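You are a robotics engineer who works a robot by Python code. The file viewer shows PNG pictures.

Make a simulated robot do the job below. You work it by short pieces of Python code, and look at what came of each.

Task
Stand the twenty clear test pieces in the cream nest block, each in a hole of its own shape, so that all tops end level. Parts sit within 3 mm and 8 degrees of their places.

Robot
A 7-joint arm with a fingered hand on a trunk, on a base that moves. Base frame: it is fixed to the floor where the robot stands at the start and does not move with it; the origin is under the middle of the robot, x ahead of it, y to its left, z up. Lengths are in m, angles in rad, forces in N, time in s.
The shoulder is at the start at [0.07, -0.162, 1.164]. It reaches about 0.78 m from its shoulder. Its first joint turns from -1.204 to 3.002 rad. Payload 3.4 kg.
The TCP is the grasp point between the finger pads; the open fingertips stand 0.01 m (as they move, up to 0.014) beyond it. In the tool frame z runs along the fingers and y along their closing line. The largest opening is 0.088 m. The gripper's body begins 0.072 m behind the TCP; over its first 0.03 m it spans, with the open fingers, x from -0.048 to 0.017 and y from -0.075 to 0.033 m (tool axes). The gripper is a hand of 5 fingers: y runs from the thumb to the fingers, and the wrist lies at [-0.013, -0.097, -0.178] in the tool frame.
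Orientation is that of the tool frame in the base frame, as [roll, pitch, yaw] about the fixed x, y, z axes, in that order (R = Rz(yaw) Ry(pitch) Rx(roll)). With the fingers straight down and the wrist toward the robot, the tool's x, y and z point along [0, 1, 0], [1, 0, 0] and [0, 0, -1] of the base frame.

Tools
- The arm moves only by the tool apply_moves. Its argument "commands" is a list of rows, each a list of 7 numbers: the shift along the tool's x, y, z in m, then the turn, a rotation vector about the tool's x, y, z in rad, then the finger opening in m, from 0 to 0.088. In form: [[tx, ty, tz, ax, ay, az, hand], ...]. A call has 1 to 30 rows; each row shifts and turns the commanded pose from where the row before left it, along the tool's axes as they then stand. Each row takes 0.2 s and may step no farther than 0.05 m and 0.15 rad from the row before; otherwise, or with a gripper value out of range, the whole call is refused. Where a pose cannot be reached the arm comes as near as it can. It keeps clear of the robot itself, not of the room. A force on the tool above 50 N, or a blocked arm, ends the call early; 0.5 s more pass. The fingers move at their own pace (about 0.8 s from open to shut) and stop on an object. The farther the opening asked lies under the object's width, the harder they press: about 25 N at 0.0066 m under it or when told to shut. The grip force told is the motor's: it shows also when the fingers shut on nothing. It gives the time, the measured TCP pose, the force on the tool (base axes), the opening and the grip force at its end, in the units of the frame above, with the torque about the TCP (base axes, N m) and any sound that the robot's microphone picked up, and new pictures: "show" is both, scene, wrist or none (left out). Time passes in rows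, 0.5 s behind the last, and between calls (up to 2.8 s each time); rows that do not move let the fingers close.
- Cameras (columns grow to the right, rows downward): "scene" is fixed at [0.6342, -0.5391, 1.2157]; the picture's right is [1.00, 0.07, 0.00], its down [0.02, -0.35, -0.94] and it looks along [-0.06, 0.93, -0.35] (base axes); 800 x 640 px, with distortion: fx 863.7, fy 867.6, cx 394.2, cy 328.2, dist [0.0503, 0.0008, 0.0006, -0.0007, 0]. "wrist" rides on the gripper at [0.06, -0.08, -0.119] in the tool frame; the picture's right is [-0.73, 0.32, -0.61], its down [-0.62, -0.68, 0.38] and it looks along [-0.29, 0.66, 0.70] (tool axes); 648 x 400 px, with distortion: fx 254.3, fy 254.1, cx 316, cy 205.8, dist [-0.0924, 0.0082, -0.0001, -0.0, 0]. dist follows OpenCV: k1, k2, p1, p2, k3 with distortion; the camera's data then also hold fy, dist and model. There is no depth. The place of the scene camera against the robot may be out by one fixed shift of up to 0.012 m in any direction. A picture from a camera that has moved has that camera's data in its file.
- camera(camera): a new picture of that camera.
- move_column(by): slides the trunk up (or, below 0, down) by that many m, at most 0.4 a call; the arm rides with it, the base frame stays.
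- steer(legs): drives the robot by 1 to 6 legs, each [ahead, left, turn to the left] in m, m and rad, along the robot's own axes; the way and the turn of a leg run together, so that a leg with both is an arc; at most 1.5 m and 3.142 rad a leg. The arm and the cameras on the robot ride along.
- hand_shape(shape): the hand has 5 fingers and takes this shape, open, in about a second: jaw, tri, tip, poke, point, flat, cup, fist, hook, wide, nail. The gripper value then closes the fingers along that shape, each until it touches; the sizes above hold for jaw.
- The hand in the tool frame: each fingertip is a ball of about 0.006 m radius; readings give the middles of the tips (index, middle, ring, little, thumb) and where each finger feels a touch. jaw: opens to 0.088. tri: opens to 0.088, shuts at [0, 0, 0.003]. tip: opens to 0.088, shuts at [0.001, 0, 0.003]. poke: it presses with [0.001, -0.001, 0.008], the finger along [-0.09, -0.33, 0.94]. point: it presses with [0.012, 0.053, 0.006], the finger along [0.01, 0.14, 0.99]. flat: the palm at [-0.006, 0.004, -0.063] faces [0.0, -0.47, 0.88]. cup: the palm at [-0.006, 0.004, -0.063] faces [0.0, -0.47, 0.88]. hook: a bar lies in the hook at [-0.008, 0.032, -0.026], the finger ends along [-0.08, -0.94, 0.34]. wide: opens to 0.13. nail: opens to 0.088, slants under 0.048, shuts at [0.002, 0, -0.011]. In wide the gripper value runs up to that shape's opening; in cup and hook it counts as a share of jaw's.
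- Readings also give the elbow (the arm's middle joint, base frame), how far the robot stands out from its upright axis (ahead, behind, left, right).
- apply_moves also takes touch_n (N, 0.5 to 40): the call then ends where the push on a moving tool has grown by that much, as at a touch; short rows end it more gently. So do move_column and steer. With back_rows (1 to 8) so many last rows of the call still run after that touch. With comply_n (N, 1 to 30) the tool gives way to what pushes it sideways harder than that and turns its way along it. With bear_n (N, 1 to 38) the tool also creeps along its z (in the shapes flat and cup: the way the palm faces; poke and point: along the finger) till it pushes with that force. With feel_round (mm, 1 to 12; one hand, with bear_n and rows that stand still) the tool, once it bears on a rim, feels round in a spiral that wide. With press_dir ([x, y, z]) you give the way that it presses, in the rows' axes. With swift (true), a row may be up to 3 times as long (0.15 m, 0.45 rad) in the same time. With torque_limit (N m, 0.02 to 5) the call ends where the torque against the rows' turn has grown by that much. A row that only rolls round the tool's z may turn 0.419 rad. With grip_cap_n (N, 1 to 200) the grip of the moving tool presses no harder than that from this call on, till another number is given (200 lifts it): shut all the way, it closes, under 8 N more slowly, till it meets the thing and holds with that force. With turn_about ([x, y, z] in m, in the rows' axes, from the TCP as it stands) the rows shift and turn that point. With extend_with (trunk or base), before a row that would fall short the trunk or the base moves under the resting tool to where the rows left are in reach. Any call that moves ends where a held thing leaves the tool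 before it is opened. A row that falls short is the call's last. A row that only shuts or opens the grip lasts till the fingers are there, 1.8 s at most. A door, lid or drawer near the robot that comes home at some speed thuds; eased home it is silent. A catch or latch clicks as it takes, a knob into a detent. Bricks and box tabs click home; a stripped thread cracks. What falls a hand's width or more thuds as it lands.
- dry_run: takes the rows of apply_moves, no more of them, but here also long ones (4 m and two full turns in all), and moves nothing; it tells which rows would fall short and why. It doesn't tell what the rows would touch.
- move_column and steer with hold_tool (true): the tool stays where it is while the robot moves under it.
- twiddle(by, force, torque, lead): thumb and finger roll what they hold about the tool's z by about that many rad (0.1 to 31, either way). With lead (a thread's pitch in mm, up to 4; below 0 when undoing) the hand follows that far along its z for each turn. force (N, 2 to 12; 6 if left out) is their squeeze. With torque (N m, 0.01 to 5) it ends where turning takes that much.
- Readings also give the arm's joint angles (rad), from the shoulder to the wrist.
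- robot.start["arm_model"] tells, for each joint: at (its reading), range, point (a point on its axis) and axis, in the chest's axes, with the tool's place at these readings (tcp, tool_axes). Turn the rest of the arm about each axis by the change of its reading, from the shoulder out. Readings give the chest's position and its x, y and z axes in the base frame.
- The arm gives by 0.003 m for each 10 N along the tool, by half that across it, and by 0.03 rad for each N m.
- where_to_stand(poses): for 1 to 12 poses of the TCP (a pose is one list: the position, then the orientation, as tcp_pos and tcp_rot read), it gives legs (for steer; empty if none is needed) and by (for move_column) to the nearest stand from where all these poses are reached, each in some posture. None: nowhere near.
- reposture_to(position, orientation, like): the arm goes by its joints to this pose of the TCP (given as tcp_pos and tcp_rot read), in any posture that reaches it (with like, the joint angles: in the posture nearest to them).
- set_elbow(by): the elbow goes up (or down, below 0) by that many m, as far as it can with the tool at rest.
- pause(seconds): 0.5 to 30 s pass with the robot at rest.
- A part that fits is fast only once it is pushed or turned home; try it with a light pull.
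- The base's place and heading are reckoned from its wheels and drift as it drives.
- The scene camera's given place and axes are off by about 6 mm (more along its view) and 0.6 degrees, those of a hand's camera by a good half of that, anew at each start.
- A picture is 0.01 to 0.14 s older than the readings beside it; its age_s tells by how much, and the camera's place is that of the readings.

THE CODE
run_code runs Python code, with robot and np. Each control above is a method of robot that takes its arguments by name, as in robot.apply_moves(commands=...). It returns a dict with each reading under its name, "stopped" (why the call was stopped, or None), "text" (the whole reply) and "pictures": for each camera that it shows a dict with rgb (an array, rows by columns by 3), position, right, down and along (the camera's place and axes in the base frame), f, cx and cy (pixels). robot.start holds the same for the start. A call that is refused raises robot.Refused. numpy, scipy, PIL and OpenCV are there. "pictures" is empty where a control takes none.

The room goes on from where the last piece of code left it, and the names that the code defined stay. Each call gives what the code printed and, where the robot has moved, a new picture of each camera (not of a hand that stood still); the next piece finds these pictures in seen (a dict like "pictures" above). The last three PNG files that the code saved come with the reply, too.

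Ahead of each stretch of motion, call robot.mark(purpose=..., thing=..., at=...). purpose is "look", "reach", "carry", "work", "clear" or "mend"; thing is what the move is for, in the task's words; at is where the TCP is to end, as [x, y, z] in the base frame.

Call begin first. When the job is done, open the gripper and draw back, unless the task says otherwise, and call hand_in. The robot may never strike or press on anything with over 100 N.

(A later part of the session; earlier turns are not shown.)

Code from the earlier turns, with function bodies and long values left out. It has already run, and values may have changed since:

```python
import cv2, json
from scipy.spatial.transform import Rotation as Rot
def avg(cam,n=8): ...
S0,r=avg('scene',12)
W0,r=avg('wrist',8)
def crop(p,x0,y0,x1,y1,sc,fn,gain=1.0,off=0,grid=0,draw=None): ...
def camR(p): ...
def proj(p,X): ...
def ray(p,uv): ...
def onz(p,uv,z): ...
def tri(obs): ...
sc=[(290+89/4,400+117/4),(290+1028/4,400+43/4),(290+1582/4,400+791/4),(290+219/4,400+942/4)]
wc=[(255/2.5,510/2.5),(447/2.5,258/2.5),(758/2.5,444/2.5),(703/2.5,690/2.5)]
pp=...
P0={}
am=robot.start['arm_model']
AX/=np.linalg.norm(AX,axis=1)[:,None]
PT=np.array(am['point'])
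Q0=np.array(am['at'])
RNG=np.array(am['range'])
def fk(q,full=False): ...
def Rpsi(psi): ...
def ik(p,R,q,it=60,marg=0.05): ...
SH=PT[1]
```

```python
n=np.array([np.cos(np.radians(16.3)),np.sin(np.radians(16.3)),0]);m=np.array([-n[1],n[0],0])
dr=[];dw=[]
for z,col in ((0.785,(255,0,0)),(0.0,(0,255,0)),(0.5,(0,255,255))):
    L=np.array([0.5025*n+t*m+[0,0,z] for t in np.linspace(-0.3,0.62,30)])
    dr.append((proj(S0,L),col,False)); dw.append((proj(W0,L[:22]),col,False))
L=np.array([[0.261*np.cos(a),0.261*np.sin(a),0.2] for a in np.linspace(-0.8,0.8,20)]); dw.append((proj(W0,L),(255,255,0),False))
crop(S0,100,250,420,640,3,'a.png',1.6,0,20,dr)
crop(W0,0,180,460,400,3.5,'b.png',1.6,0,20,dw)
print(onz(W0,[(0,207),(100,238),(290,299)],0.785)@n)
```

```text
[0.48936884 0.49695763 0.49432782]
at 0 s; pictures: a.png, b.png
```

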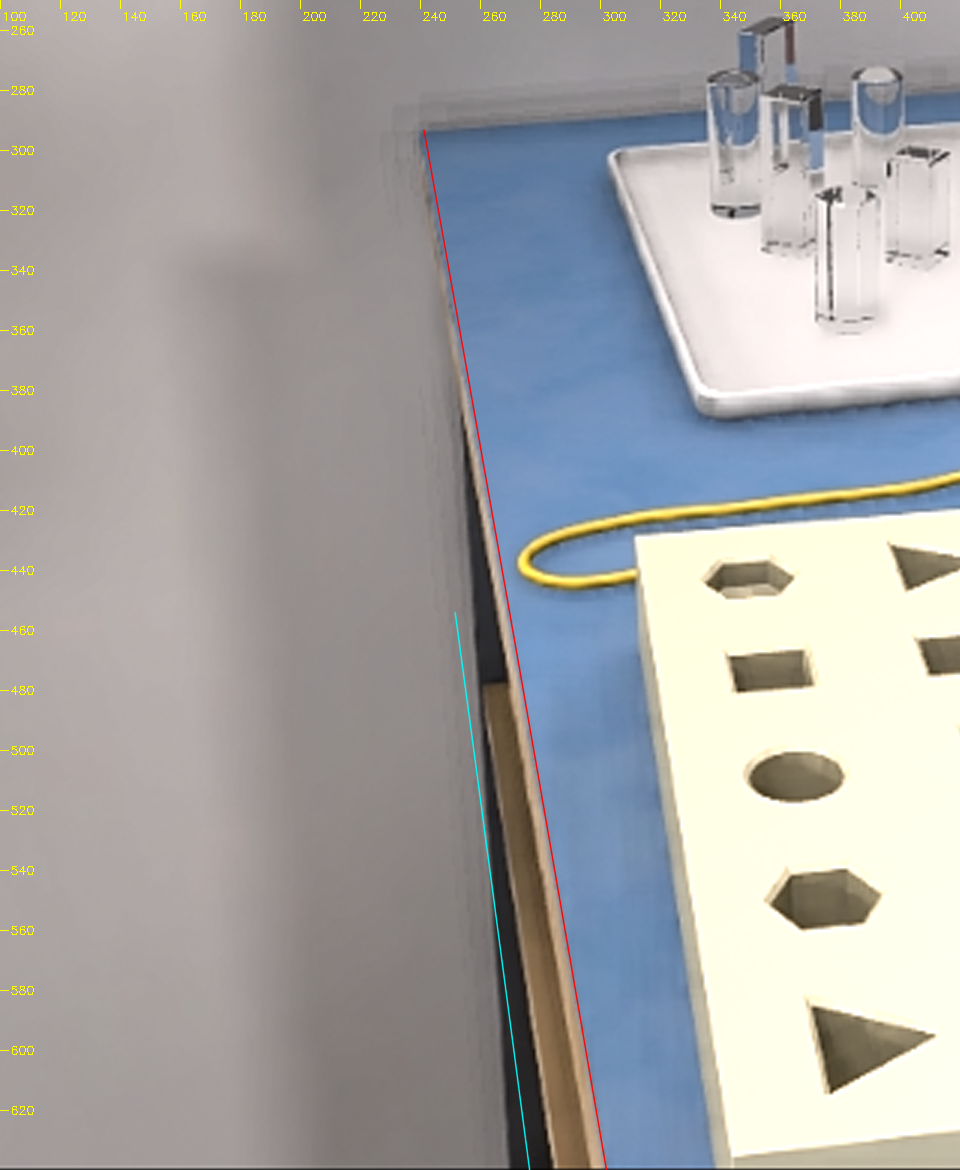

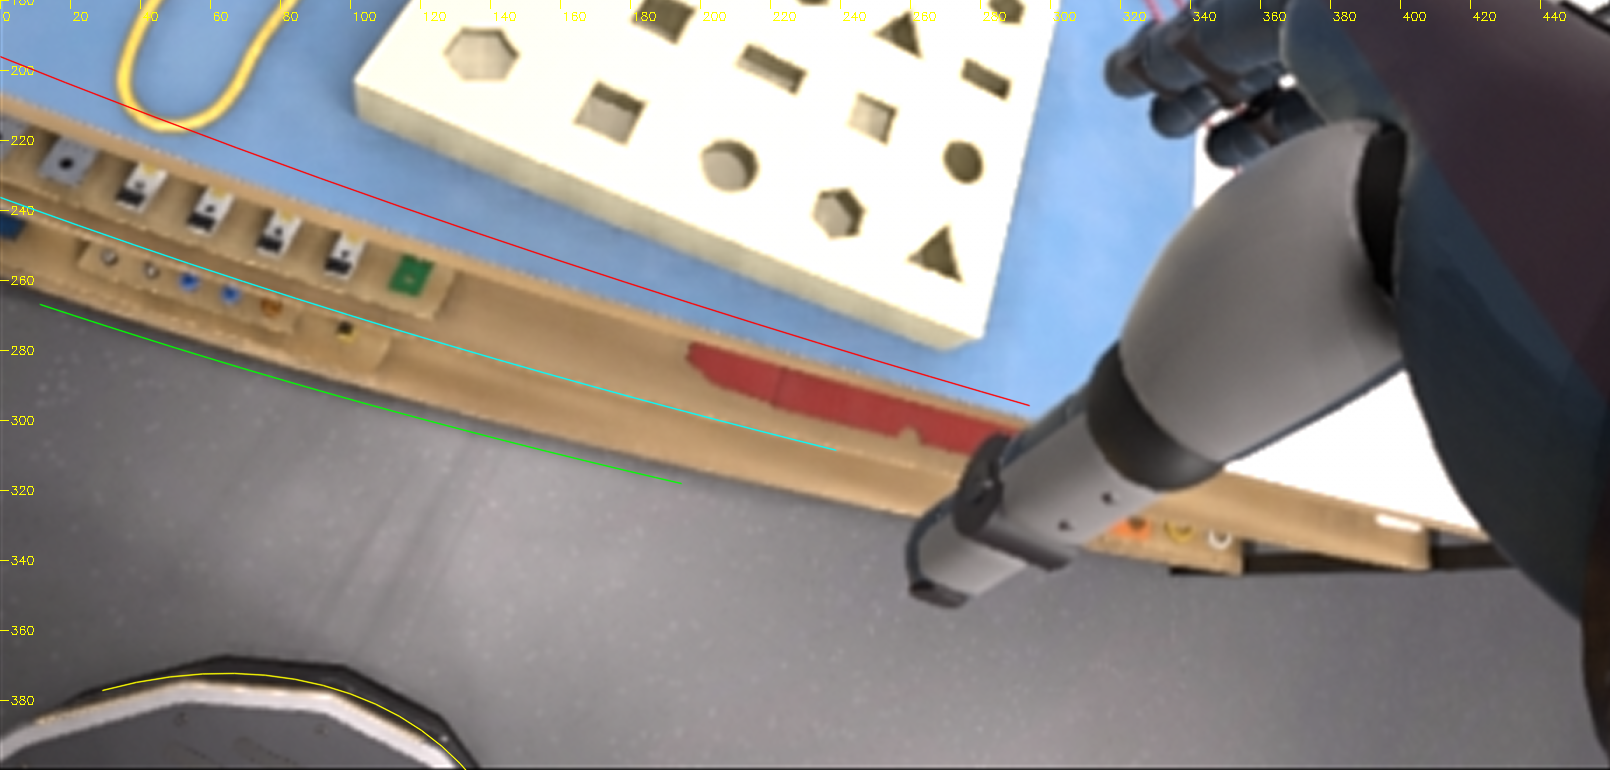

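```python
def pose_of(r): return np.array(r['tcp_pos'],float),Rot.from_euler('xyz',r['tcp_rot']).as_matrix()
def rows_from(p,R,poses,g):
    rows=[]
    for k,(q,Q) in enumerate(poses):
        gg=g[k] if np.ndim(g) else g
        rows.append([float(v) for v in np.r_[R.T@(q-p),Rot.from_matrix(R.T@Q).as_rotvec(),gg]]); p,R=q,Q
    return rows
def Rz(a): return Rot.from_euler('z',a).as_matrix()
p0,R0=pose_of(robot.start)
def virt(b,h,dz,targets):
    poses=[]
    for p,psi in targets:
        q=Rz(-h)@(np.array(p)-[b[0],b[1],dz]); poses.append((q,Rpsi(np.radians(psi)-h)))
    return robot.dry_run(commands=rows_from(p0,R0,poses,0.05))
b=0.205*n+0.29*m;h=np.radians(70);print(b)
mid=([0.6,0.4,0.96],20)
for dz in (0,-0.06):
  for name,p,psi in [('19',[0.866,0.631,0.83],25),('20',[0.899,0.539,0.853],20),('15',[0.76,0.735,0.83],95),('1',[0.5,0.65,0.853],-30),('6',[0.552,0.48,0.837],0),('hrect',[0.70,-0.02,0.855],13.5),('htri',[0.59,-0.045,0.855],13.5),('hhex',[0.54,0.18,0.855],-16.5),('hsq',[0.555,0.125,0.855],13.5)]:
    r=virt(b,h,dz,[mid,([p[0],p[1],0.95],psi),(p,psi)])
    print(dz,name,r['text'].replace('\n',' | '))
```

```text
[0.11536674 0.33588021 0.        ]
0 19 would fall short: row 1, 2 (row 1: joint 4 at its end (1 is at the shoulder); short by 0.357 m and 0.593 rad; another posture of the arm reaches the last pose; with extend_with the robot looks for a place from which the rows are in reach) | fingertips at the last pose, as now bent (base frame): [[0.571, -0.635, 0.829], [0.562, -0.645, 0.828], [0.552, -0.655, 0.831], [0.542, -0.663, 0.847], [0.498, -0.568, 0.83]]
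0 20 would fall short: row 1, 2, 3 (row 1: joint 4 at its end (1 is at the shoulder); short by 0.357 m and 0.593 rad; another posture of the arm reaches the last pose; with extend_with the robot looks for a place from which the rows are in reach) | fingertips at the last pose, as now bent (base frame): [[0.493, -0.7, 0.852], [0.483, -0.71, 0.851], [0.472, -0.719, 0.854], [0.461, -0.726, 0.87], [0.426, -0.627, 0.853]]
0 15 would fall short: row 1, 2, 3 (row 1: joint 4 at its end (1 is at the shoulder); short by 0.357 m and 0.593 rad; the last pose is in reach with the trunk moved by -0.1 m; with extend_with the robot looks for a place from which the rows are in reach) | fingertips at the last pose, as now bent (base frame): [[0.637, -0.443, 0.829], [0.644, -0.455, 0.828], [0.65, -0.468, 0.831], [0.654, -0.481, 0.847], [0.55, -0.489, 0.83]]
0 1 would fall short: row 1, 2, 3 (row 1: joint 4 at its end (1 is at the shoulder); short by 0.357 m and 0.593 rad; another posture of the arm reaches the last pose; with extend_with the robot looks for a place from which the rows are in reach) | fingertips at the last pose, as now bent (base frame): [[0.423, -0.302, 0.852], [0.409, -0.3, 0.851], [0.395, -0.298, 0.854], [0.382, -0.294, 0.869], [0.435, -0.203, 0.852]]
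0 6 would fall short: row 1, 2, 3 (row 1: joint 4 at its end (1 is at the shoulder); short by 0.357 m and 0.593 rad; another posture of the arm reaches the last pose; with extend_with the robot looks for a place from which the rows are in reach) | fingertips at the last pose, as now bent (base frame): [[0.306, -0.404, 0.836], [0.293, -0.41, 0.835], [0.28, -0.414, 0.838], [0.267, -0.417, 0.854], [0.267, -0.313, 0.836]]
0 hrect would fall short: row 1, 2, 3 (row 1: joint 4 at its end (1 is at the shoulder); short by 0.357 m and 0.593 rad; another posture of the arm reaches the last pose; with extend_with the robot looks for a place from which the rows are in reach) | fingertips at the last pose, as now bent (base frame): [[-0.104, -0.707, 0.853], [-0.115, -0.716, 0.852], [-0.127, -0.723, 0.855], [-0.139, -0.729, 0.871], [-0.163, -0.627, 0.854]]
0 htri would fall short: row 1, 2, 3 (row 1: joint 4 at its end (1 is at the shoulder); short by 0.357 m and 0.593 rad; another posture of the arm reaches the last pose; with extend_with the robot looks for a place from which the rows are in reach) | fingertips at the last pose, as now bent (base frame): [[-0.165, -0.612, 0.853], [-0.176, -0.621, 0.852], [-0.188, -0.629, 0.855], [-0.2, -0.634, 0.871], [-0.224, -0.532, 0.854]]
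0 hhex would fall short: row 1, 2, 3 (row 1: joint 4 at its end (1 is at the shoulder); short by 0.357 m and 0.593 rad; another posture of the arm reaches the last pose; with extend_with the robot looks for a place from which the rows are in reach) | fingertips at the last pose, as now bent (base frame): [[0.006, -0.499, 0.853], [-0.008, -0.501, 0.852], [-0.022, -0.502, 0.855], [-0.035, -0.501, 0.871], [-0.005, -0.401, 0.854]]
0 hsq would fall short: row 1, 2, 3 (row 1: joint 4 at its end (1 is at the shoulder); short by 0.357 m and 0.593 rad; another posture of the arm reaches the last pose; with extend_with the robot looks for a place from which the rows are in reach) | fingertips at the last pose, as now bent (base frame): [[-0.017, -0.522, 0.853], [-0.028, -0.53, 0.852], [-0.04, -0.538, 0.855], [-0.052, -0.543, 0.871], [-0.076, -0.442, 0.854]]
-0.06 19 would fall short: row 1, 2, 3 (row 1: joint 4 at its end (1 is at the shoulder); short by 0.336 m and 0.576 rad; another posture of the arm reaches the last pose; with extend_with the robot looks for a place from which the rows are in reach) | fingertips at the last pose, as now bent (base frame): [[0.571, -0.634, 0.889], [0.562, -0.645, 0.888], [0.552, -0.655, 0.891], [0.542, -0.663, 0.907], [0.498, -0.568, 0.89]]
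-0.06 20 would fall short: row 1, 2, 3 (row 1: joint 4 at its end (1 is at the shoulder); short by 0.336 m and 0.576 rad; another posture of the arm reaches the last pose; with extend_with the robot looks for a place from which the rows are in reach) | fingertips at the last pose, as now bent (base frame): [[0.493, -0.7, 0.912], [0.483, -0.71, 0.911], [0.472, -0.719, 0.914], [0.461, -0.725, 0.93], [0.426, -0.627, 0.913]]
-0.06 15 would fall short: row 1, 2, 3 (row 1: joint 4 at its end (1 is at the shoulder); short by 0.336 m and 0.576 rad; the last pose is in reach with the trunk moved by -0.05 m; with extend_with the robot looks for a place from which the rows are in reach) | fingertips at the last pose, as now bent (base frame): [[0.637, -0.443, 0.889], [0.644, -0.455, 0.888], [0.65, -0.468, 0.891], [0.653, -0.481, 0.907], [0.549, -0.489, 0.89]]
-0.06 1 would fall short: row 1, 2, 3 (row 1: joint 4 at its end (1 is at the shoulder); short by 0.336 m and 0.576 rad; another posture of the arm reaches the last pose; with extend_with the robot looks for a place from which the rows are in reach) | fingertips at the last pose, as now bent (base frame): [[0.423, -0.302, 0.912], [0.409, -0.3, 0.911], [0.395, -0.298, 0.914], [0.382, -0.294, 0.929], [0.435, -0.203, 0.912]]
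-0.06 6 would fall short: row 1, 2, 3 (row 1: joint 4 at its end (1 is at the shoulder); short by 0.336 m and 0.576 rad; the last pose is in reach with the trunk moved by 0.05 m; with extend_with the robot looks for a place from which the rows are in reach) | fingertips at the last pose, as now bent (base frame): [[0.306, -0.404, 0.896], [0.293, -0.41, 0.895], [0.28, -0.414, 0.898], [0.267, -0.417, 0.914], [0.267, -0.313, 0.896]]
-0.06 hrect would fall short: row 1, 2, 3 (row 1: joint 4 at its end (1 is at the shoulder); short by 0.336 m and 0.576 rad; another posture of the arm reaches the last pose; with extend_with the robot looks for a place from which the rows are in reach) | fingertips at the last pose, as now bent (base frame): [[-0.104, -0.707, 0.913], [-0.115, -0.716, 0.912], [-0.127, -0.723, 0.915], [-0.139, -0.729, 0.931], [-0.163, -0.627, 0.914]]
-0.06 htri would fall short: row 1, 2, 3 (row 1: joint 4 at its end (1 is at the shoulder); short by 0.336 m and 0.576 rad; another posture of the arm reaches the last pose; with extend_with the robot looks for a place from which the rows are in reach) | fingertips at the last pose, as now bent (base frame): [[-0.165, -0.612, 0.913], [-0.176, -0.621, 0.912], [-0.188, -0.628, 0.915], [-0.2, -0.634, 0.931], [-0.224, -0.532, 0.914]]
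-0.06 hhex would fall short: row 1, 2, 3 (row 1: joint 4 at its end (1 is at the shoulder); short by 0.336 m and 0.576 rad; the last pose is in reach with the trunk moved by 0.05 m; with extend_with the robot looks for a place from which the rows are in reach) | fingertips at the last pose, as now bent (base frame): [[0.006, -0.499, 0.913], [-0.008, -0.501, 0.912], [-0.022, -0.502, 0.915], [-0.035, -0.5, 0.931], [-0.005, -0.401, 0.914]]
-0.06 hsq would fall short: row 1, 2, 3 (row 1: joint 4 at its end (1 is at the shoulder); short by 0.336 m and 0.576 rad; another posture of the arm reaches the last pose; with extend_with the robot looks for a place from which the rows are in reach) | fingertips at the last pose, as now bent (base frame): [[-0.017, -0.521, 0.913], [-0.028, -0.53, 0.912], [-0.04, -0.538, 0.915], [-0.052, -0.543, 0.931], [-0.076, -0.442, 0.914]]
at 0 s; pictures: scene, wrist
```

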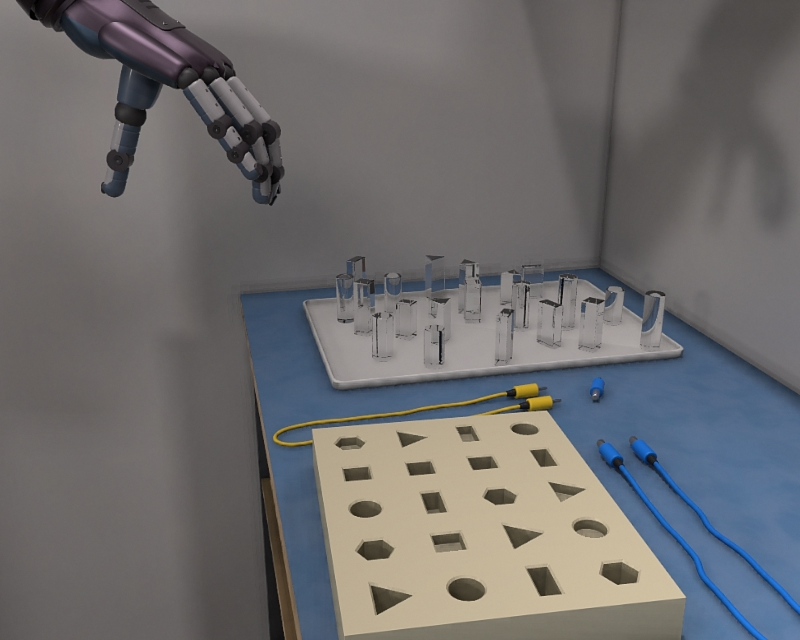

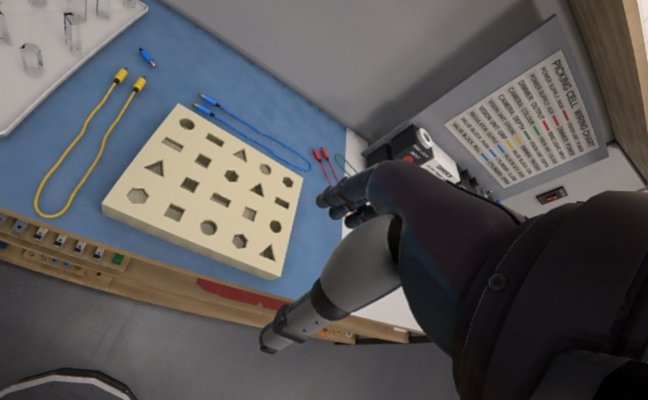

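```python
def virt(b,h,dz,targets,pre=True):
    poses=[]
    for p,psi in targets:
        q=Rz(-h)@(np.array(p)-[b[0],b[1],dz]); poses.append((q,Rpsi(np.radians(psi)-h)))
    if pre:
        sh=np.array([0.07,-0.162,0]);q=poses[0][0]-sh;a1=np.arctan2(q[1],q[0]);r1=np.hypot(*q[:2]);ps1=np.radians(targets[0][1])-h
        a0=np.radians(24);L=[]
        for f in np.linspace(0,1,8)[1:-1]:
            a=a0+(a1-a0)*f;r=0.423+(r1-0.423)*f+0.08*np.sin(np.pi*f)
            L.append((np.array([sh[0]+r*np.cos(a),sh[1]+r*np.sin(a),1.105+(q[2]-1.105)*min(1,1.5*f)]),Rpsi(ps1*f)))
        poses=L+poses
    r=robot.dry_run(commands=rows_from(p0,R0,poses,0.05))
    return r['text'].split('\nfingertips')[0].replace('; with extend_with the robot looks for a place from which the rows are in reach','')
mid=([0.68,0.4,0.96],20)
TT=[('19',[0.866,0.631,0.83],25),('20',[0.899,0.539,0.853],20),('15',[0.76,0.735,0.83],95),('1',[0.5,0.65,0.853],-30),('1b',[0.5,0.65,0.853],150),('6',[0.552,0.48,0.837],30),('hrect',[0.70,-0.02,0.855],13.5),('htri',[0.59,-0.045,0.855],13.5),('hhex',[0.54,0.18,0.855],-16.5),('hsq',[0.555,0.125,0.855],13.5)]
for dz in (0,-0.06):
  for name,p,psi in TT:
    print(dz,name,virt(b,h,dz,[mid,([p[0],p[1],0.95],psi),(p,psi)]))
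```

```text
0 19 every row is in reach
0 20 every row is in reach
0 15 would fall short: row 9 (row 9: the arm is stretched; short by 0.07 m and 0.0 rad; the last pose is in reach with the trunk moved by -0.1 m)
0 1 would fall short: row 8, 9 (row 8: joint 2, 6 at its end (1 is at the shoulder); short by 0.012 m and 0.035 rad; another posture of the arm reaches the last pose)
0 1b every row is in reach
0 6 would fall short: row 8, 9 (row 8: joint 4 at its end (1 is at the shoulder); short by 0.06 m and 0.052 rad; another posture of the arm reaches the last pose)
0 hrect would fall short: row 8 (row 8: joint 2, 5 at its end (1 is at the shoulder); short by 0.106 m and 0.017 rad; another posture of the arm reaches the last pose)
0 htri would fall short: row 8, 9 (row 8: joint 2, 7 at its end (1 is at the shoulder); short by 0.261 m and 0.052 rad; another posture of the arm reaches the last pose)
0 hhex would fall short: row 8, 9 (row 8: joint 2, 4 at its end (1 is at the shoulder); short by 0.13 m and 0.314 rad; another posture of the arm reaches the last pose)
0 hsq would fall short: row 8, 9 (row 8: joint 2, 7 at its end (1 is at the shoulder); short by 0.119 m and 0.052 rad; another posture of the arm reaches the last pose)
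-0.06 19 every row is in reach
-0.06 20 every row is in reach
-0.06 15 would fall short: row 9 (row 9: the arm is stretched; short by 0.01 m and 0.0 rad; the last pose is in reach with the trunk moved by -0.05 m)
-0.06 1 would fall short: row 8, 9 (row 8: joint 2, 6 at its end (1 is at the shoulder); short by 0.028 m and 0.087 rad; another posture of the arm reaches the last pose)
-0.06 1b every row is in reach
-0.06 6 would fall short: row 8, 9 (row 8: joint 4 at its end (1 is at the shoulder); short by 0.06 m and 0.052 rad; the last pose is in reach with the trunk moved by 0.05 m)
-0.06 hrect would fall short: row 8, 9 (row 8: joint 2, 6 at its end (1 is at the shoulder); short by 0.246 m and 0.07 rad; another posture of the arm reaches the last pose)
-0.06 htri would fall short: row 8, 9 (row 8: joint 2, 6 at its end (1 is at the shoulder); short by 0.328 m and 0.087 rad; another posture of the arm reaches the last pose)
-0.06 hhex would fall short: row 8, 9 (row 8: joint 2, 4, 6 at its end (1 is at the shoulder); short by 0.14 m and 0.332 rad; the last pose is in reach with the trunk moved by 0.05 m)
-0.06 hsq would fall short: row 8, 9 (row 8: joint 2, 6 at its end (1 is at the shoulder); short by 0.189 m and 0.07 rad; another posture of the arm reaches the last pose)
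at 0 s; pictures: scene, wrist
```

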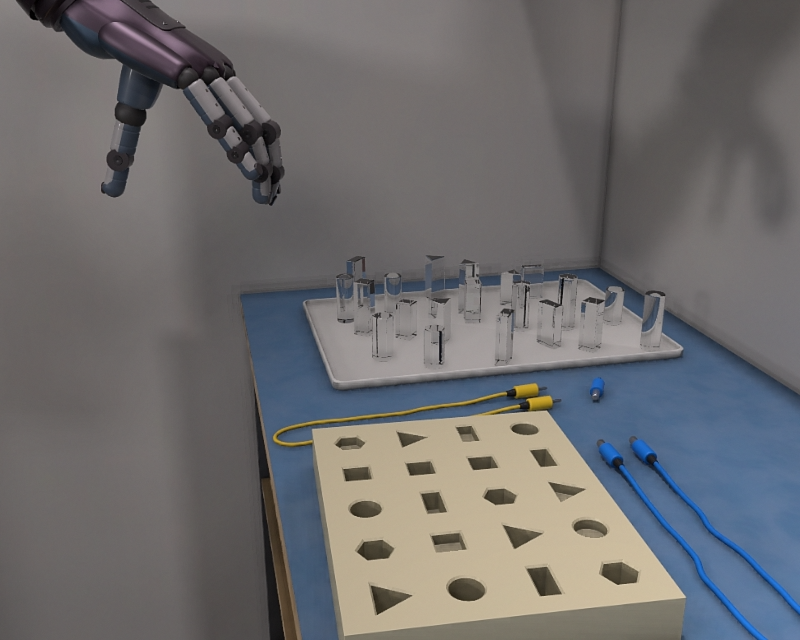

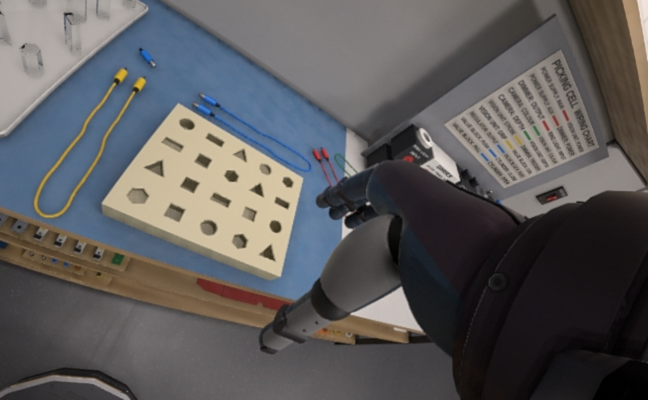

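```python
def rotm(a,th):
    a=np.asarray(a);th=np.asarray(th);K=np.array([[0,-a[2],a[1]],[a[2],0,-a[0]],[-a[1],a[0],0]])
    return np.eye(3)+np.sin(th)[...,None,None]*K+(1-np.cos(th))[...,None,None]*(K@K)
WR=PT[5]; RT0=np.array(am['tool_axes']).T; WT=RT0.T@(WR-np.array(am['tcp'])); print(WT)
q4g=np.linspace(0.2,2.6,400); Wg=(rotm(AX[3],q4g-Q0[3])@(WR-PT[3]))+PT[3]-SH; Dg=np.linalg.norm(Wg,axis=1); k0=Dg.argmax(); print(Dg.max(),q4g[k0],np.interp(2.51,q4g,Dg))
wrap=lambda a:(a+np.pi)%(2*np.pi)-np.pi
def sang(a,u,v):
    u=u-(u*a).sum(-1)[...,None]*a; v=v-(v*a).sum(-1)[...,None]*a
    return np.arctan2((np.cross(u,v)*a).sum(-1),(u*v).sum(-1))
SW=np.radians(np.arange(-180,180,5))
def allik(p,R,br=0):
    w=p+R@WT-SH; d=np.linalg.norm(w)
    if d>Dg.max()-1e-4: return None
    q4=np.interp(-d,-Dg[k0:],q4g[k0:]); R4=rotm(AX[3],q4-Q0[3]); w0=R4@(WR-PT[3])+PT[3]-SH; w0/=np.linalg.norm(w0); wn=w/d
    e0=(PT[3]-SH)-((PT[3]-SH)@w0)*w0; e0/=np.linalg.norm(e0); up=np.array([0,0,1.])-wn[2]*wn; up/=np.linalg.norm(up)
    Rs=rotm(wn,SW)@(np.c_[wn,up,np.cross(wn,up)]@np.c_[w0,e0,np.cross(w0,e0)].T)
    u=Rs@AX[2]; q2=np.arcsin(np.clip(-u[:,1],-1,1)); q1=np.arctan2(u[:,0],-u[:,2])
    if br: q2=np.pi-q2; q1=wrap(q1+np.pi)
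    R12=rotm(AX[0],q1-Q0[0])@rotm(AX[1],q2-Q0[1]); R3=R12.transpose(0,2,1)@Rs
    q3=wrap(Q0[2]+sang(AX[2],AX[1],R3@AX[1]))
    Rw=(Rs@R4).transpose(0,2,1)@(R@RT0.T); v=Rw@AX[6]
    out=[]
    for sg in (-1,1):
        q6=sg*np.arccos(np.clip(v@AX[4],-1,1)); v0=rotm(AX[5],q6-Q0[5])@AX[6]
        d5=sang(AX[4],v0,v); R7=(rotm(AX[4],d5)@rotm(AX[5],q6-Q0[5])).transpose(0,2,1)@Rw
        q7=wrap(Q0[6]+sang(AX[6],AX[5],R7@AX[5]))
        out.append(np.c_[q1,q2,q3,np.full(len(SW),q4),wrap(Q0[4]+d5),q6,q7])
    el=Rs@(PT[3]-SH)+SH
    return out[0],out[1],el
a,b_,el=allik(*fk(Q0)); k=np.abs(a-Q0).sum(1).argmin(); print(np.degrees(SW[k]),a[k],Q0)
def feas(b,h,zs,p,psi,marg=0.06,q2max=1.35):
    o=allik(Rz(-h)@(np.array(p)-[b[0],b[1],zs]),Rpsi(np.radians(psi)-h))
    if o is None: return np.zeros(len(SW),bool)
    q=o[0]
    return ((q>RNG[:,0]+marg)&(q<RNG[:,1]-marg)).all(1)&(q[:,1]<q2max)&(o[2][:,2]+zs>0.96)&(q[:,3]>0.45)
th=np.radians(13.5);bx=np.array([np.cos(th),np.sin(th)]);by=np.array([-bx[1],bx[0]])
LAY=['HTRC','SSSR','CRHT','HSTC','TCRH']
H0={(r,c):(LAY[r][c],np.array([0.652,0.086])+(c-1.5)*0.056*bx+(2-r)*0.056*by) for r in range(5) for c in range(4)}
PS={'C':list(range(-80,60,20)),'S':[13.5,-76.5],'H':[43.5,-16.5,-76.5],'R':[13.5],'T':[13.5,-106.5]}
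for hd in (20,35,45,55,65):
  for mm in (0.2,0.29):
    for zs in (1.10,1.164,1.24):
        b=0.205*n+mm*m;h=np.radians(hd)
        hs=' '.join(''.join(LAY[r][c] if any(all(feas(b,h,zs,[*H0[r,c][1],z],ps).any() for z in (0.853,0.9)) for ps in PS[LAY[r][c]]) else '.' for c in range(4)) for r in range(5))
        ps=' '.join('%d:%d'%(i,k) for i in P0 for k in [sum(feas(b,h,zs,[*P0[i][1],0.779+min(P0[i][2],0.074)],a).any() for a in range(-120,180,15))*15] if k<{'C':15,'H':60,'S':90,'T':120,'R':180}[P0[i][0]])
        print(hd,mm,zs,hs,'| short:',ps)
```

```text
[-0.01255194 -0.09685652 -0.17786768]
0.5728698329432944 0.2 0.23572796029822785
45.0 [ 2.43960116  0.29067281 -2.11860802  2.02736873  1.55829867 -1.0466906
  1.67992693] [ 2.40908  0.30805 -2.0834   2.02737  1.54078 -1.08472  1.67901]
20 0.2 1.1 ..RC .SSR CRHT HSTC TCRH | short: 1:105 8:75 10:0 11:45 12:150 13:0 14:0 15:0 16:15 17:0 18:0 19:0 20:0
20 0.2 1.164 .TRC .SSR CRHT HSTC TCRH | short: 1:105 8:45 10:0 11:0 12:150 13:0 14:0 15:0 16:0 17:0 18:0 19:0 20:0
20 0.2 1.24 HTRC SSSR CRHT HSTC TCRH | short: 1:75 8:0 10:0 11:0 12:120 13:0 14:0 15:0 16:0 17:0 18:0 19:0 20:0
20 0.29 1.1 HTRC SSSR CRHT HSTC TCRH | short: 1:165 10:90 13:0 15:0 16:90 17:0 18:0 19:0 20:0
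20 0.29 1.164 HTRC SSSR CRHT HSTC TCRH | short: 1:165 10:75 12:165 13:0 15:0 16:60 17:0 18:0 19:0 20:0
20 0.29 1.24 HTRC SSSR CRHT HSTC TCRH | short: 1:150 8:105 10:0 11:60 12:150 13:0 14:0 15:0 16:0 17:0 18:0 19:0 20:0
35 0.2 1.1 ..RC .SSR CRHT HSTC TCRH | short: 1:165 10:90 13:0 15:0 16:105 17:0 18:60 19:0 20:0
35 0.2 1.164 ..RC SSSR CRHT HSTC TCRH | short: 1:165 10:75 13:0 15:0 16:90 17:0 18:15 19:0 20:0
35 0.2 1.24 HTRC SSSR CRHT HSTC TCRH | short: 1:150 8:90 10:0 11:60 12:165 13:0 14:0 15:0 16:45 17:0 18:0 19:0 20:0
35 0.29 1.1 HTRC SSSR CRHT HSTC TCRH | short: 13:60 15:0 16:150 19:0 20:0
35 0.29 1.164 HTRC SSSR CRHT HSTC TCRH | short: 13:0 15:0 16:120 17:45 18:75 19:0 20:0
35 0.29 1.24 HTRC SSSR CRHT HSTC TCRH | short: 10:105 13:0 15:0 16:90 17:0 18:0 19:0 20:0
45 0.2 1.1 .TRC .SSR CRHT HSTC TCRH | short: 13:0 15:0 16:135 19:0 20:0
45 0.2 1.164 .TRC .SSR CRHT HSTC TCRH | short: 10:105 13:0 15:0 16:135 17:15 18:75 19:0 20:0
45 0.2 1.24 HTRC SSSR CRHT HSTC TCRH | short: 10:75 13:0 15:0 16:105 17:0 18:15 19:0 20:0
45 0.29 1.1 HTRC SSSR CRHT HSTC TCRH | short: 13:90 15:0 19:0 20:0
45 0.29 1.164 HTRC SSSR CRHT HSTC TCRH | short: 13:75 15:0 16:150 19:0 20:0
45 0.29 1.24 HTRC SSSR CRHT HSTC TCRH | short: 13:0 15:0 16:120 17:45 18:75 19:0 20:0
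55 0.2 1.1 .TRC .SSR CRHT HSTC TCRH | short: 13:75 15:0 16:165 19:0 20:0
55 0.2 1.164 .TRC .SSR CRHT HSTC TCRH | short: 13:45 15:0 16:165 19:0 20:0
55 0.2 1.24 HTRC SSSR CRHT HSTC TCRH | short: 10:105 13:0 15:0 16:120 17:15 18:75 19:0 20:0
55 0.29 1.1 .TRC SSSR CRHT HSTC TCRH | short: 15:60 19:0
55 0.29 1.164 HTRC SSSR CRHT HSTC TCRH | short: 15:15 19:0 20:0
55 0.29 1.24 HTRC SSSR CRHT HSTC TCRH | short: 13:75 15:0 16:150 19:0 20:0
65 0.2 1.1 .TRC .SSR CRHT HSTC TCRH | short: 13:105 15:0 19:0
65 0.2 1.164 .TRC .SSR CRHT HSTC TCRH | short: 13:90 15:0 19:0 20:0
65 0.2 1.24 HTRC SSSR CRHT HSTC TCRH | short: 13:30 15:0 16:150 19:0 20:0
65 0.29 1.1 .TRC SSSR CRHT HSTC TC.H | short: 1:150 15:105
65 0.29 1.164 HTRC SSSR CRHT HSTC TCRH | short: 1:150 15:75 19:0
65 0.29 1.24 HTRC SSSR CRHT HSTC TCRH | short: 13:105 15:0 16:165 19:0 20:0
at 0 s; pictures: none, as the robot has not moved
```

```python
def show(b,h,zs,name,p,psi):
    f=feas(b,h,zs,p,psi,q2max=1.4)
    print('%-8s %4d '%(name,psi),''.join('#' if v else ('|' if abs(s)<1e-6 else '.') for v,s in zip(f,SW)))
for hd,zs in ((35,1.164),(55,1.164),(55,1.24)):
    b=0.205*n+0.29*m;h=np.radians(hd);print(hd,zs,' (swivel -180..180, 0 = elbow up, + = to the right)')
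    for (r,c) in [(0,0),(0,1),(0,2),(1,0),(1,3),(2,1),(2,3),(3,1),(3,2),(4,0),(4,2)]:
        for ps in ([13.5] if LAY[r][c] in 'RT' else [13.5,-76.5] if LAY[r][c]=='S' else [-16.5,-76.5]):
            show(b,h,zs,'%s%d%d'%(LAY[r][c],r,c),[*H0[r,c][1],0.87],ps)
    for i,ps in ((6,30),(7,20),(12,-20),(1,-30),(1,150),(2,60),(9,30),(16,70),(18,20)):
        show(b,h,zs,'p%d'%i,[*P0[i][1],0.845],ps)
```

```text
35 1.164  (swivel -180..180, 0 = elbow up, + = to the right)
H00       -16  ....................................|...................................
H00       -76  ........................####........|...................................
T01        13  .........................########...|#####............#######...........
R02        13  ......................############..|................########...........
S10        13  ...........................####.....|#..................#####...........
S10       -76  ............#..################.....|...................................
R13        13  ....................##############..|................##########.........
R21        13  .........................###########|...................######..........
T23        13  ....................#################................###########........
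S31        13  ........................##############..................#######.........
S31       -76  ..........#####################...###......#............................
T32        13  .......................#################...............#########........
T40        13  .........................##########.|....................######.........
R42        13  ......................##################..............###########.......
p6         30  ....................................|..........#######..................
p7         20  ....................................|..........########.................
p12       -20  ....................................|........#####......................
p1        -30  ....................................|......##...........................
p1        150  ....................................|..........############.............
p2         60  ....................................|........###############............
p9         30  ....................................|.........############..............
p16        70  ##...........################.......|........###########################
p18        20  #############################.......|.......############################
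55 1.164  (swivel -180..180, 0 = elbow up, + = to the right)
H00       -16  ....................................|...................................
H00       -76  ............###########################.................................
T01        13  ...........................#####....|....................####...........
R02        13  ........................###########.|....................#####..........
S10        13  ...........................####.....|.....................####..........
S10       -76  ............#########################...................................
R13        13  ......................###############...................#######.........
R21        13  .........................#######....|.....................#####.........
T23        13  ......................#############.|....................########.......
S31        13  .........................######.....|.....................#####.........
S31       -76  ..........######################...#|...................................
T32        13  .......................#########....|.....................######........
T40        13  ..........................#.........|......................####.........
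R42        13  .......................########.....|.....................#######.......
p6         30  ..........................#.........|............####...................
p7         20  .......................#####........|............#...##.................
p12       -20  ..........#...........#######.......|..........##.......................
p1        -30  ....................................|.......#...........................
p1        150  ....................................|.........#############.............
p2         60  ....................................|..........###########..............
p9         30  ..........................##........|...........#########...............
p16        70  ....................##########......|.........#####################.....
p18        20  ....##########################......|.........#######################...
55 1.24  (swivel -180..180, 0 = elbow up, + = to the right)
H00       -16  .............................###....|...................########........
H00       -76  .........##################.........|...#...............................
T01        13  ..........................#####.....|...................##########......
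R02        13  .......................##########...|..................###########......
S10        13  ...........................##.......|...................#########.......
S10       -76  ........##############################..................................
R13        13  ....................#################.................##############....
R21        13  ........................#########...|...................##########......
T23        13  ...................#################|.................###############...
S31        13  ........................#######.....|...................##########......
S31       -76  ......###########################...|...................................
T32        13  .....................############...|..................#############....
T40        13  ....................................|....................########.......
R42        13  ....................................|..................##############...
p6         30  ....................................|..........###############..........
p7         20  ......................#####.........|..........################.........
p12       -20  .....#######........########........|.........#####.....................
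p1        -30  ....................................|........#..........................
p1        150  ...........................#........|.........###############...........
p2         60  ....................................|.........####################......
p9         30  ......##.................##.........|.........####################......
p16        70  ####.........###############........|.........##########################
p18        20  ############################........|.......############################
at 0 s; pictures: none, as the robot has not moved
```

```python
def virt2(b,h,dz,targets):
    sh=np.array([0.07,-0.162,0]); poses=[]; cur=(np.radians(24),0.423,1.105,0.)
    for p,psi in targets:
        q=Rz(-h)@(np.array(p)-[b[0],b[1],dz])-sh; nx=(np.arctan2(q[1],q[0]),np.hypot(*q[:2]),q[2],np.radians(psi)-h)
        N=max(1,int(abs(nx[0]-cur[0])/0.3)+1)
        for f in np.linspace(0,1,N+1)[1:]:
            a,r,z,ps=np.array(cur)*(1-f)+np.array(nx)*f
            poses.append((np.array([sh[0]+r*np.cos(a),sh[1]+r*np.sin(a),z]),Rpsi(ps)))
        cur=nx
    r=robot.dry_run(commands=rows_from(p0,R0,poses,0.05))
    return r
r=virt2(b,np.radians(25),0,[([0.65,0.5,0.95],30)]);print({k:v for k,v in r.items() if k!='pictures'})
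import re
for hd,dz in ((20,0),(30,0),(40,0),(30,0.07),(45,0.07)):
    b=0.205*n+0.29*m;h=np.radians(hd);out=[]
    for (r_,c) in [(0,0),(0,1),(0,2),(1,0),(1,3),(2,1),(2,3),(3,1),(3,2),(4,0),(4,2)]:
        s=LAY[r_][c]; ps=13.5 if s in 'RTS' else -16.5
        t=virt2(b,h,dz,[([0.66,0.5,0.94],30),([*H0[r_,c][1],0.92],ps),([*H0[r_,c][1],0.855],ps)])['text']
        out.append('%s%d%d:%s'%(s,r_,c,'ok' if t.startswith('every') else re.search(r'\(row \d+: (.*?)(\(|;)',t).group(1)+re.search(r'short by (\S+)',t).group(1)))
    print(hd,dz,out)
```

```text
{'stopped': None, 'text': 'every row is in reach\nfingertips at the last pose, as now bent (base frame): [[0.602, -0.067, 0.948], [0.604, -0.081, 0.947], [0.605, -0.094, 0.95], [0.604, -0.108, 0.967], [0.504, -0.08, 0.949]]', 'every row is in reach': '', 'fingertips at the last pose, as now bent (base frame)': [[0.602, -0.067, 0.948], [0.604, -0.081, 0.947], [0.605, -0.094, 0.95], [0.604, -0.108, 0.967], [0.504, -0.08, 0.949]]}
20 0 ['H00:joint 4, 6 at its end 0.024', 'T01:ok', 'R02:ok', 'S10:ok', 'R13:ok', 'R21:ok', 'T23:ok', 'S31:ok', 'T32:ok', 'T40:ok', 'R42:ok']
30 0 ['H00:joint 4, 6 at its end 0.076', 'T01:ok', 'R02:ok', 'S10:ok', 'R13:ok', 'R21:ok', 'T23:ok', 'S31:ok', 'T32:ok', 'T40:ok', 'R42:ok']
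40 0 ['H00:joint 4, 6 at its end 0.081', 'T01:ok', 'R02:ok', 'S10:ok', 'R13:ok', 'R21:ok', 'T23:ok', 'S31:ok', 'T32:ok', 'T40:ok', 'R42:ok']
30 0.07 ['H00:ok', 'T01:ok', 'R02:ok', 'S10:ok', 'R13:ok', 'R21:ok', 'T23:ok', 'S31:ok', 'T32:ok', 'T40:ok', 'R42:ok']
45 0.07 ['H00:joint 4 at its end 0.024', 'T01:ok', 'R02:ok', 'S10:ok', 'R13:ok', 'R21:ok', 'T23:ok', 'S31:ok', 'T32:ok', 'T40:ok', 'R42:ok']
at 0 s; pictures: scene, wrist
```

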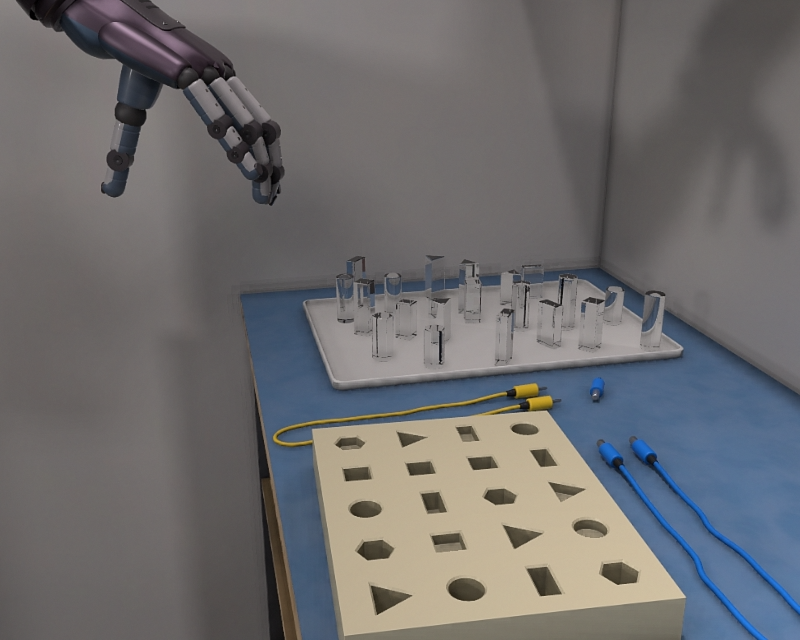

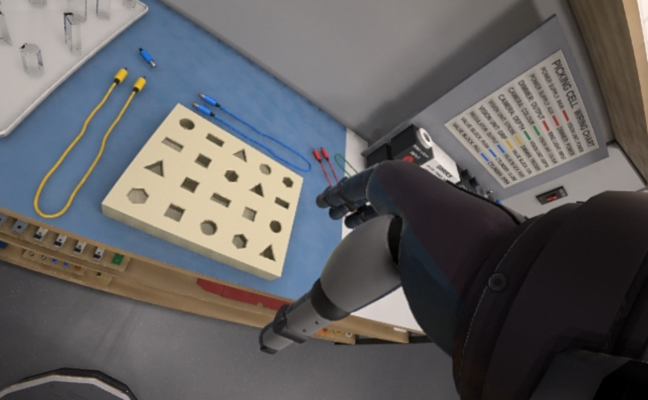

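```python
def brief(t): return 'ok' if t.startswith('every') else re.search(r'\(row (\d+: .*?)(\(|;)',t).group(1)+re.search(r'short by (\S+)',t).group(1)
for hd,dz in ((55,0),(65,0),(65,-0.05)):
    b=0.205*n+0.29*m;h=np.radians(hd);out=[]
    for (r_,c) in [(0,2),(0,3),(1,1),(1,2),(2,1),(2,2),(2,3),(3,3),(4,1),(4,3)]:
        s=LAY[r_][c]; ps=13.5 if s in 'RTS' else -16.5
        t=virt2(b,h,dz,[([0.75,0.55,0.94],30),([*H0[r_,c][1],0.92],ps),([*H0[r_,c][1],0.855],ps)])['text']
        out.append('%s%d%d:%s'%(s,r_,c,brief(t)))
    print(hd,dz,out)
```

```text
55 0 ['R02:ok', 'C03:ok', 'S11:ok', 'S12:ok', 'R21:ok', 'H22:ok', 'T23:ok', 'C33:ok', 'C41:ok', 'H43:ok']
65 0 ['R02:ok', 'C03:ok', 'S11:ok', 'S12:ok', 'R21:8: joint 2, 5 at its end 0.03', 'H22:ok', 'T23:ok', 'C33:ok', 'C41:ok', 'H43:ok']
65 -0.05 ['R02:ok', 'C03:ok', 'S11:8: joint 2 at its end 0.099', 'S12:8: joint 2 at its end 0.008', 'R21:8: joint 2, 6 at its end 0.11', 'H22:ok', 'T23:ok', 'C33:ok', 'C41:9: joint 2, 6 at its end 0.105', 'H43:ok']
at 0 s; pictures: scene, wrist
```

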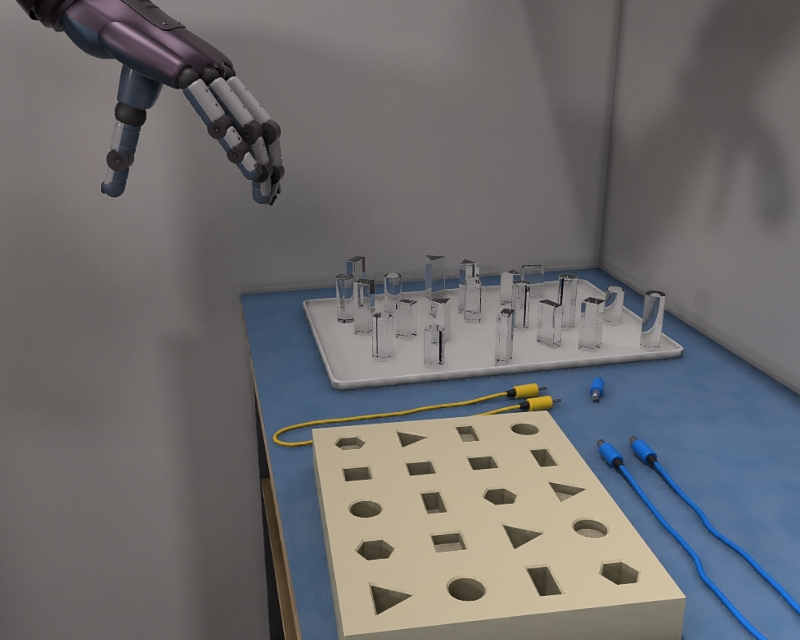

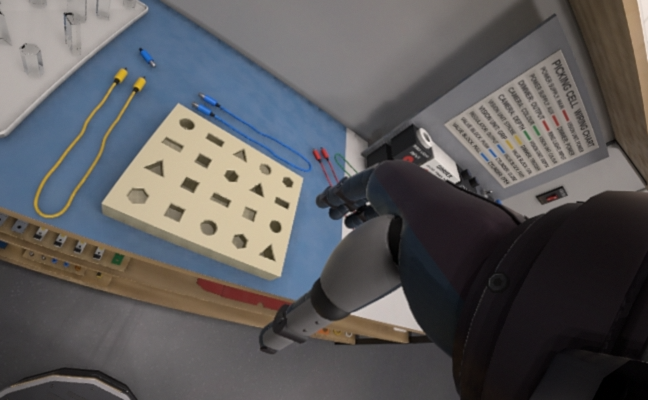

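```python
bA=0.195*n+0.28*m; thA=np.radians(22)+0.004
V=np.array([[np.sin(thA),-(1-np.cos(thA))],[1-np.cos(thA),np.sin(thA)]])/thA
al=np.linalg.solve(V,Rz(0.004)[:2,:2]@bA[:2]); print(bA,al)
robot.mark(purpose='reach',thing='clear test pieces on the tray',at=[0.527,0.505,1.105])
r=robot.steer(legs=[[float(al[0]),float(al[1]),float(thA)]]); print(r['text'])
r=robot.hand_shape(shape='tri'); print(r['text']); LAST=r
W1,_=avg('wrist',8); S1,_=avg('scene',6); W1['rd']=r; W0['rd']=robot.start
crop(W1,0,0,648,400,2.5,'a.png',1.2,0,20)
```

```text
[0.10857535 0.32347549 0.        ] [0.16876505 0.29902307]
clock: 2.6
tcp_pos: [0.5238, 0.511, 1.1034]
tcp_rot: [-3.139, -0.002, 1.973]
contact_force: [1.3, 0.4, -0.7]
moment: [-0.02, 0.01, -0.03]
opening: 0.0875
grasp_force: 0.0
shape: jaw
fingertips: [[0.0048, 0.0487, 0.0026], [-0.0081, 0.0501, 0.0035], [-0.0229, 0.0492, 0.0002], [-0.0354, 0.0478, -0.0151], [0.0006, -0.0504, 0.0018]]
joint angles: [2.409, 0.309, -2.084, 2.028, 1.541, -1.084, 1.679]
elbow: [0.461, 0.2177, 1.3808]
trunk travel left (down, up): [-0.65, 0.29]
robot x, y, heading: [0.1074, 0.3212, 0.401]
stands out: [0.521, 0.261, 0.261, 0.298]
chest position: [0.1106, 0.3198, 1.1647]
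chest axes: [[0.9205, 0.3907, -0.0009], [-0.3907, 0.9205, 0.0005], [0.001, -0.0001, 1.0]]
clock: 3.5
tcp_pos: [0.5237, 0.5105, 1.1036]
tcp_rot: [-3.139, -0.002, 1.973]
contact_force: [0.0, 0.6, 0.0]
moment: [0.0, 0.0, -0.01]
opening: 0.0866
grasp_force: 0.0
shape: tri
fingertips: [[0.0075, 0.0483, 0.0018], [-0.0073, 0.05, 0.0036], [-0.0207, -0.006, -0.043], [-0.0311, -0.006, -0.0468], [0.0006, -0.0504, 0.0018]]
joint angles: [2.409, 0.309, -2.084, 2.028, 1.541, -1.084, 1.679]
elbow: [0.461, 0.2177, 1.3808]
trunk travel left (down, up): [-0.65, 0.29]
robot x, y, heading: [0.1074, 0.3213, 0.401]
stands out: [0.52, 0.261, 0.261, 0.298]
chest position: [0.1106, 0.3193, 1.1647]
chest axes: [[0.9206, 0.3906, -0.0007], [-0.3906, 0.9206, 0.001], [0.001, -0.0006, 1.0]]
at 4 s; pictures: scene, wrist, a.png
```

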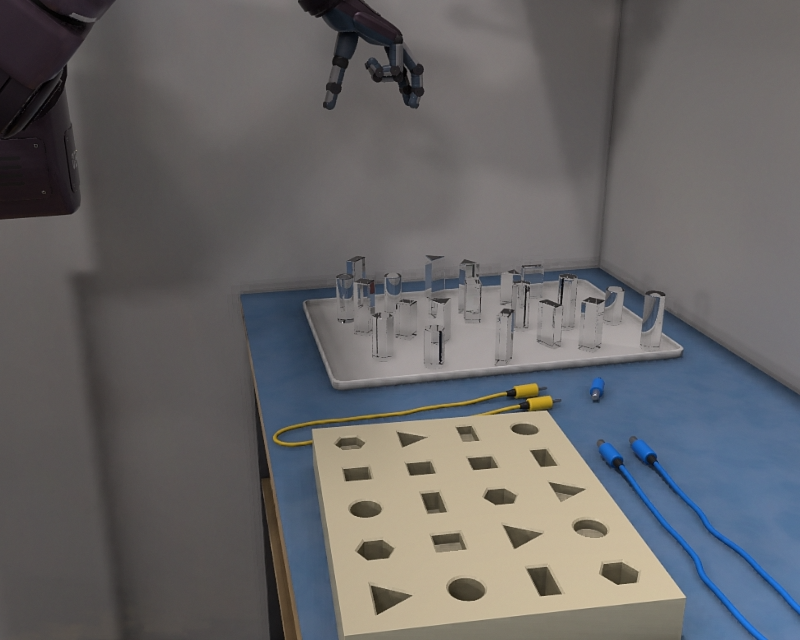

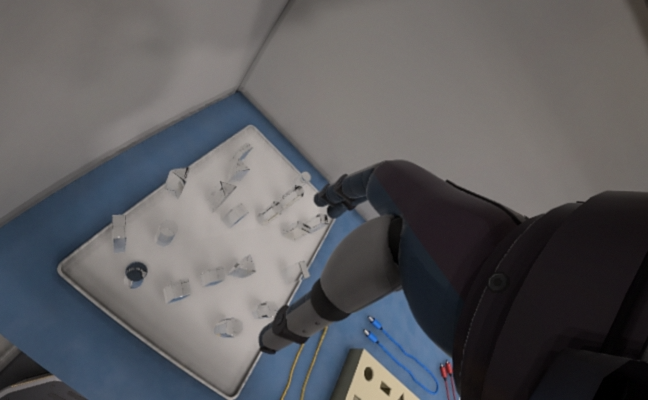

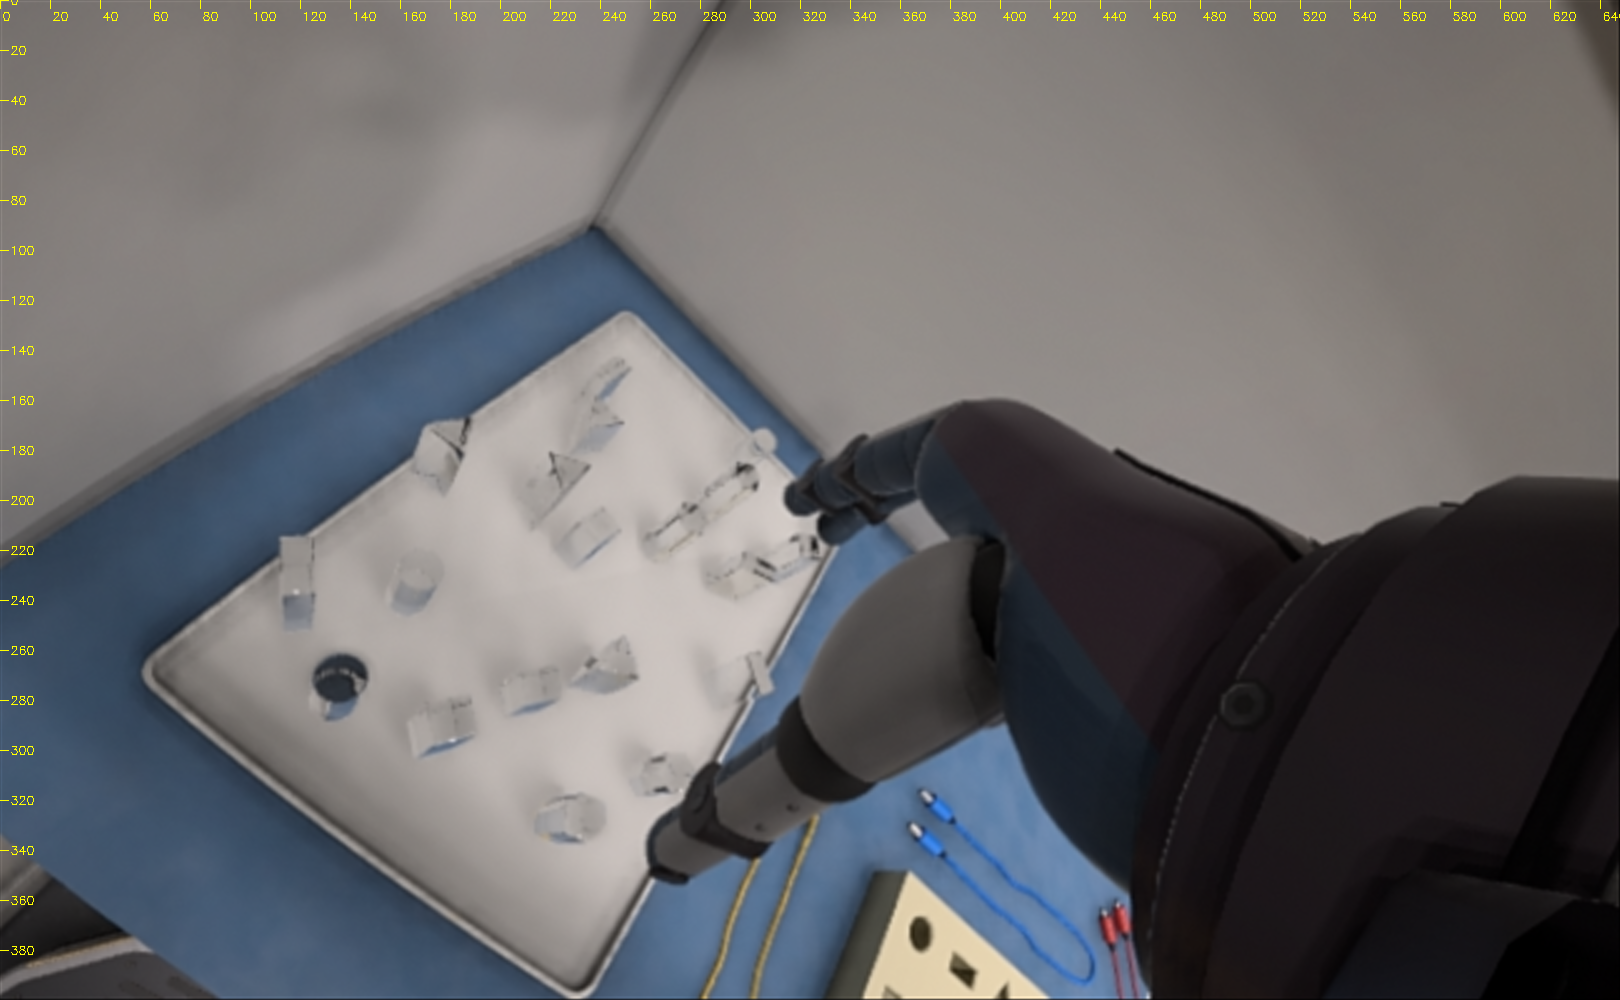

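```python
d=[]
for i,(s,xy,hh) in P0.items():
    if i==1: hh=0.074
    L=proj(W1,[[*xy,0.789],[*xy,0.789+hh]]); d.append((L,(255,0,0),False)); d.append((L[1:],(0,255,0),False))
crop(W1,95,135,340,350,6.5,'a.png',2.6,100,10,d)
crop(W1,95,135,340,350,6.5,'b.png',2.6,100,10)
print(W1['position'])
```

```text
[0.4282 0.5359 1.2244]
at 4 s; pictures: a.png, b.png
```

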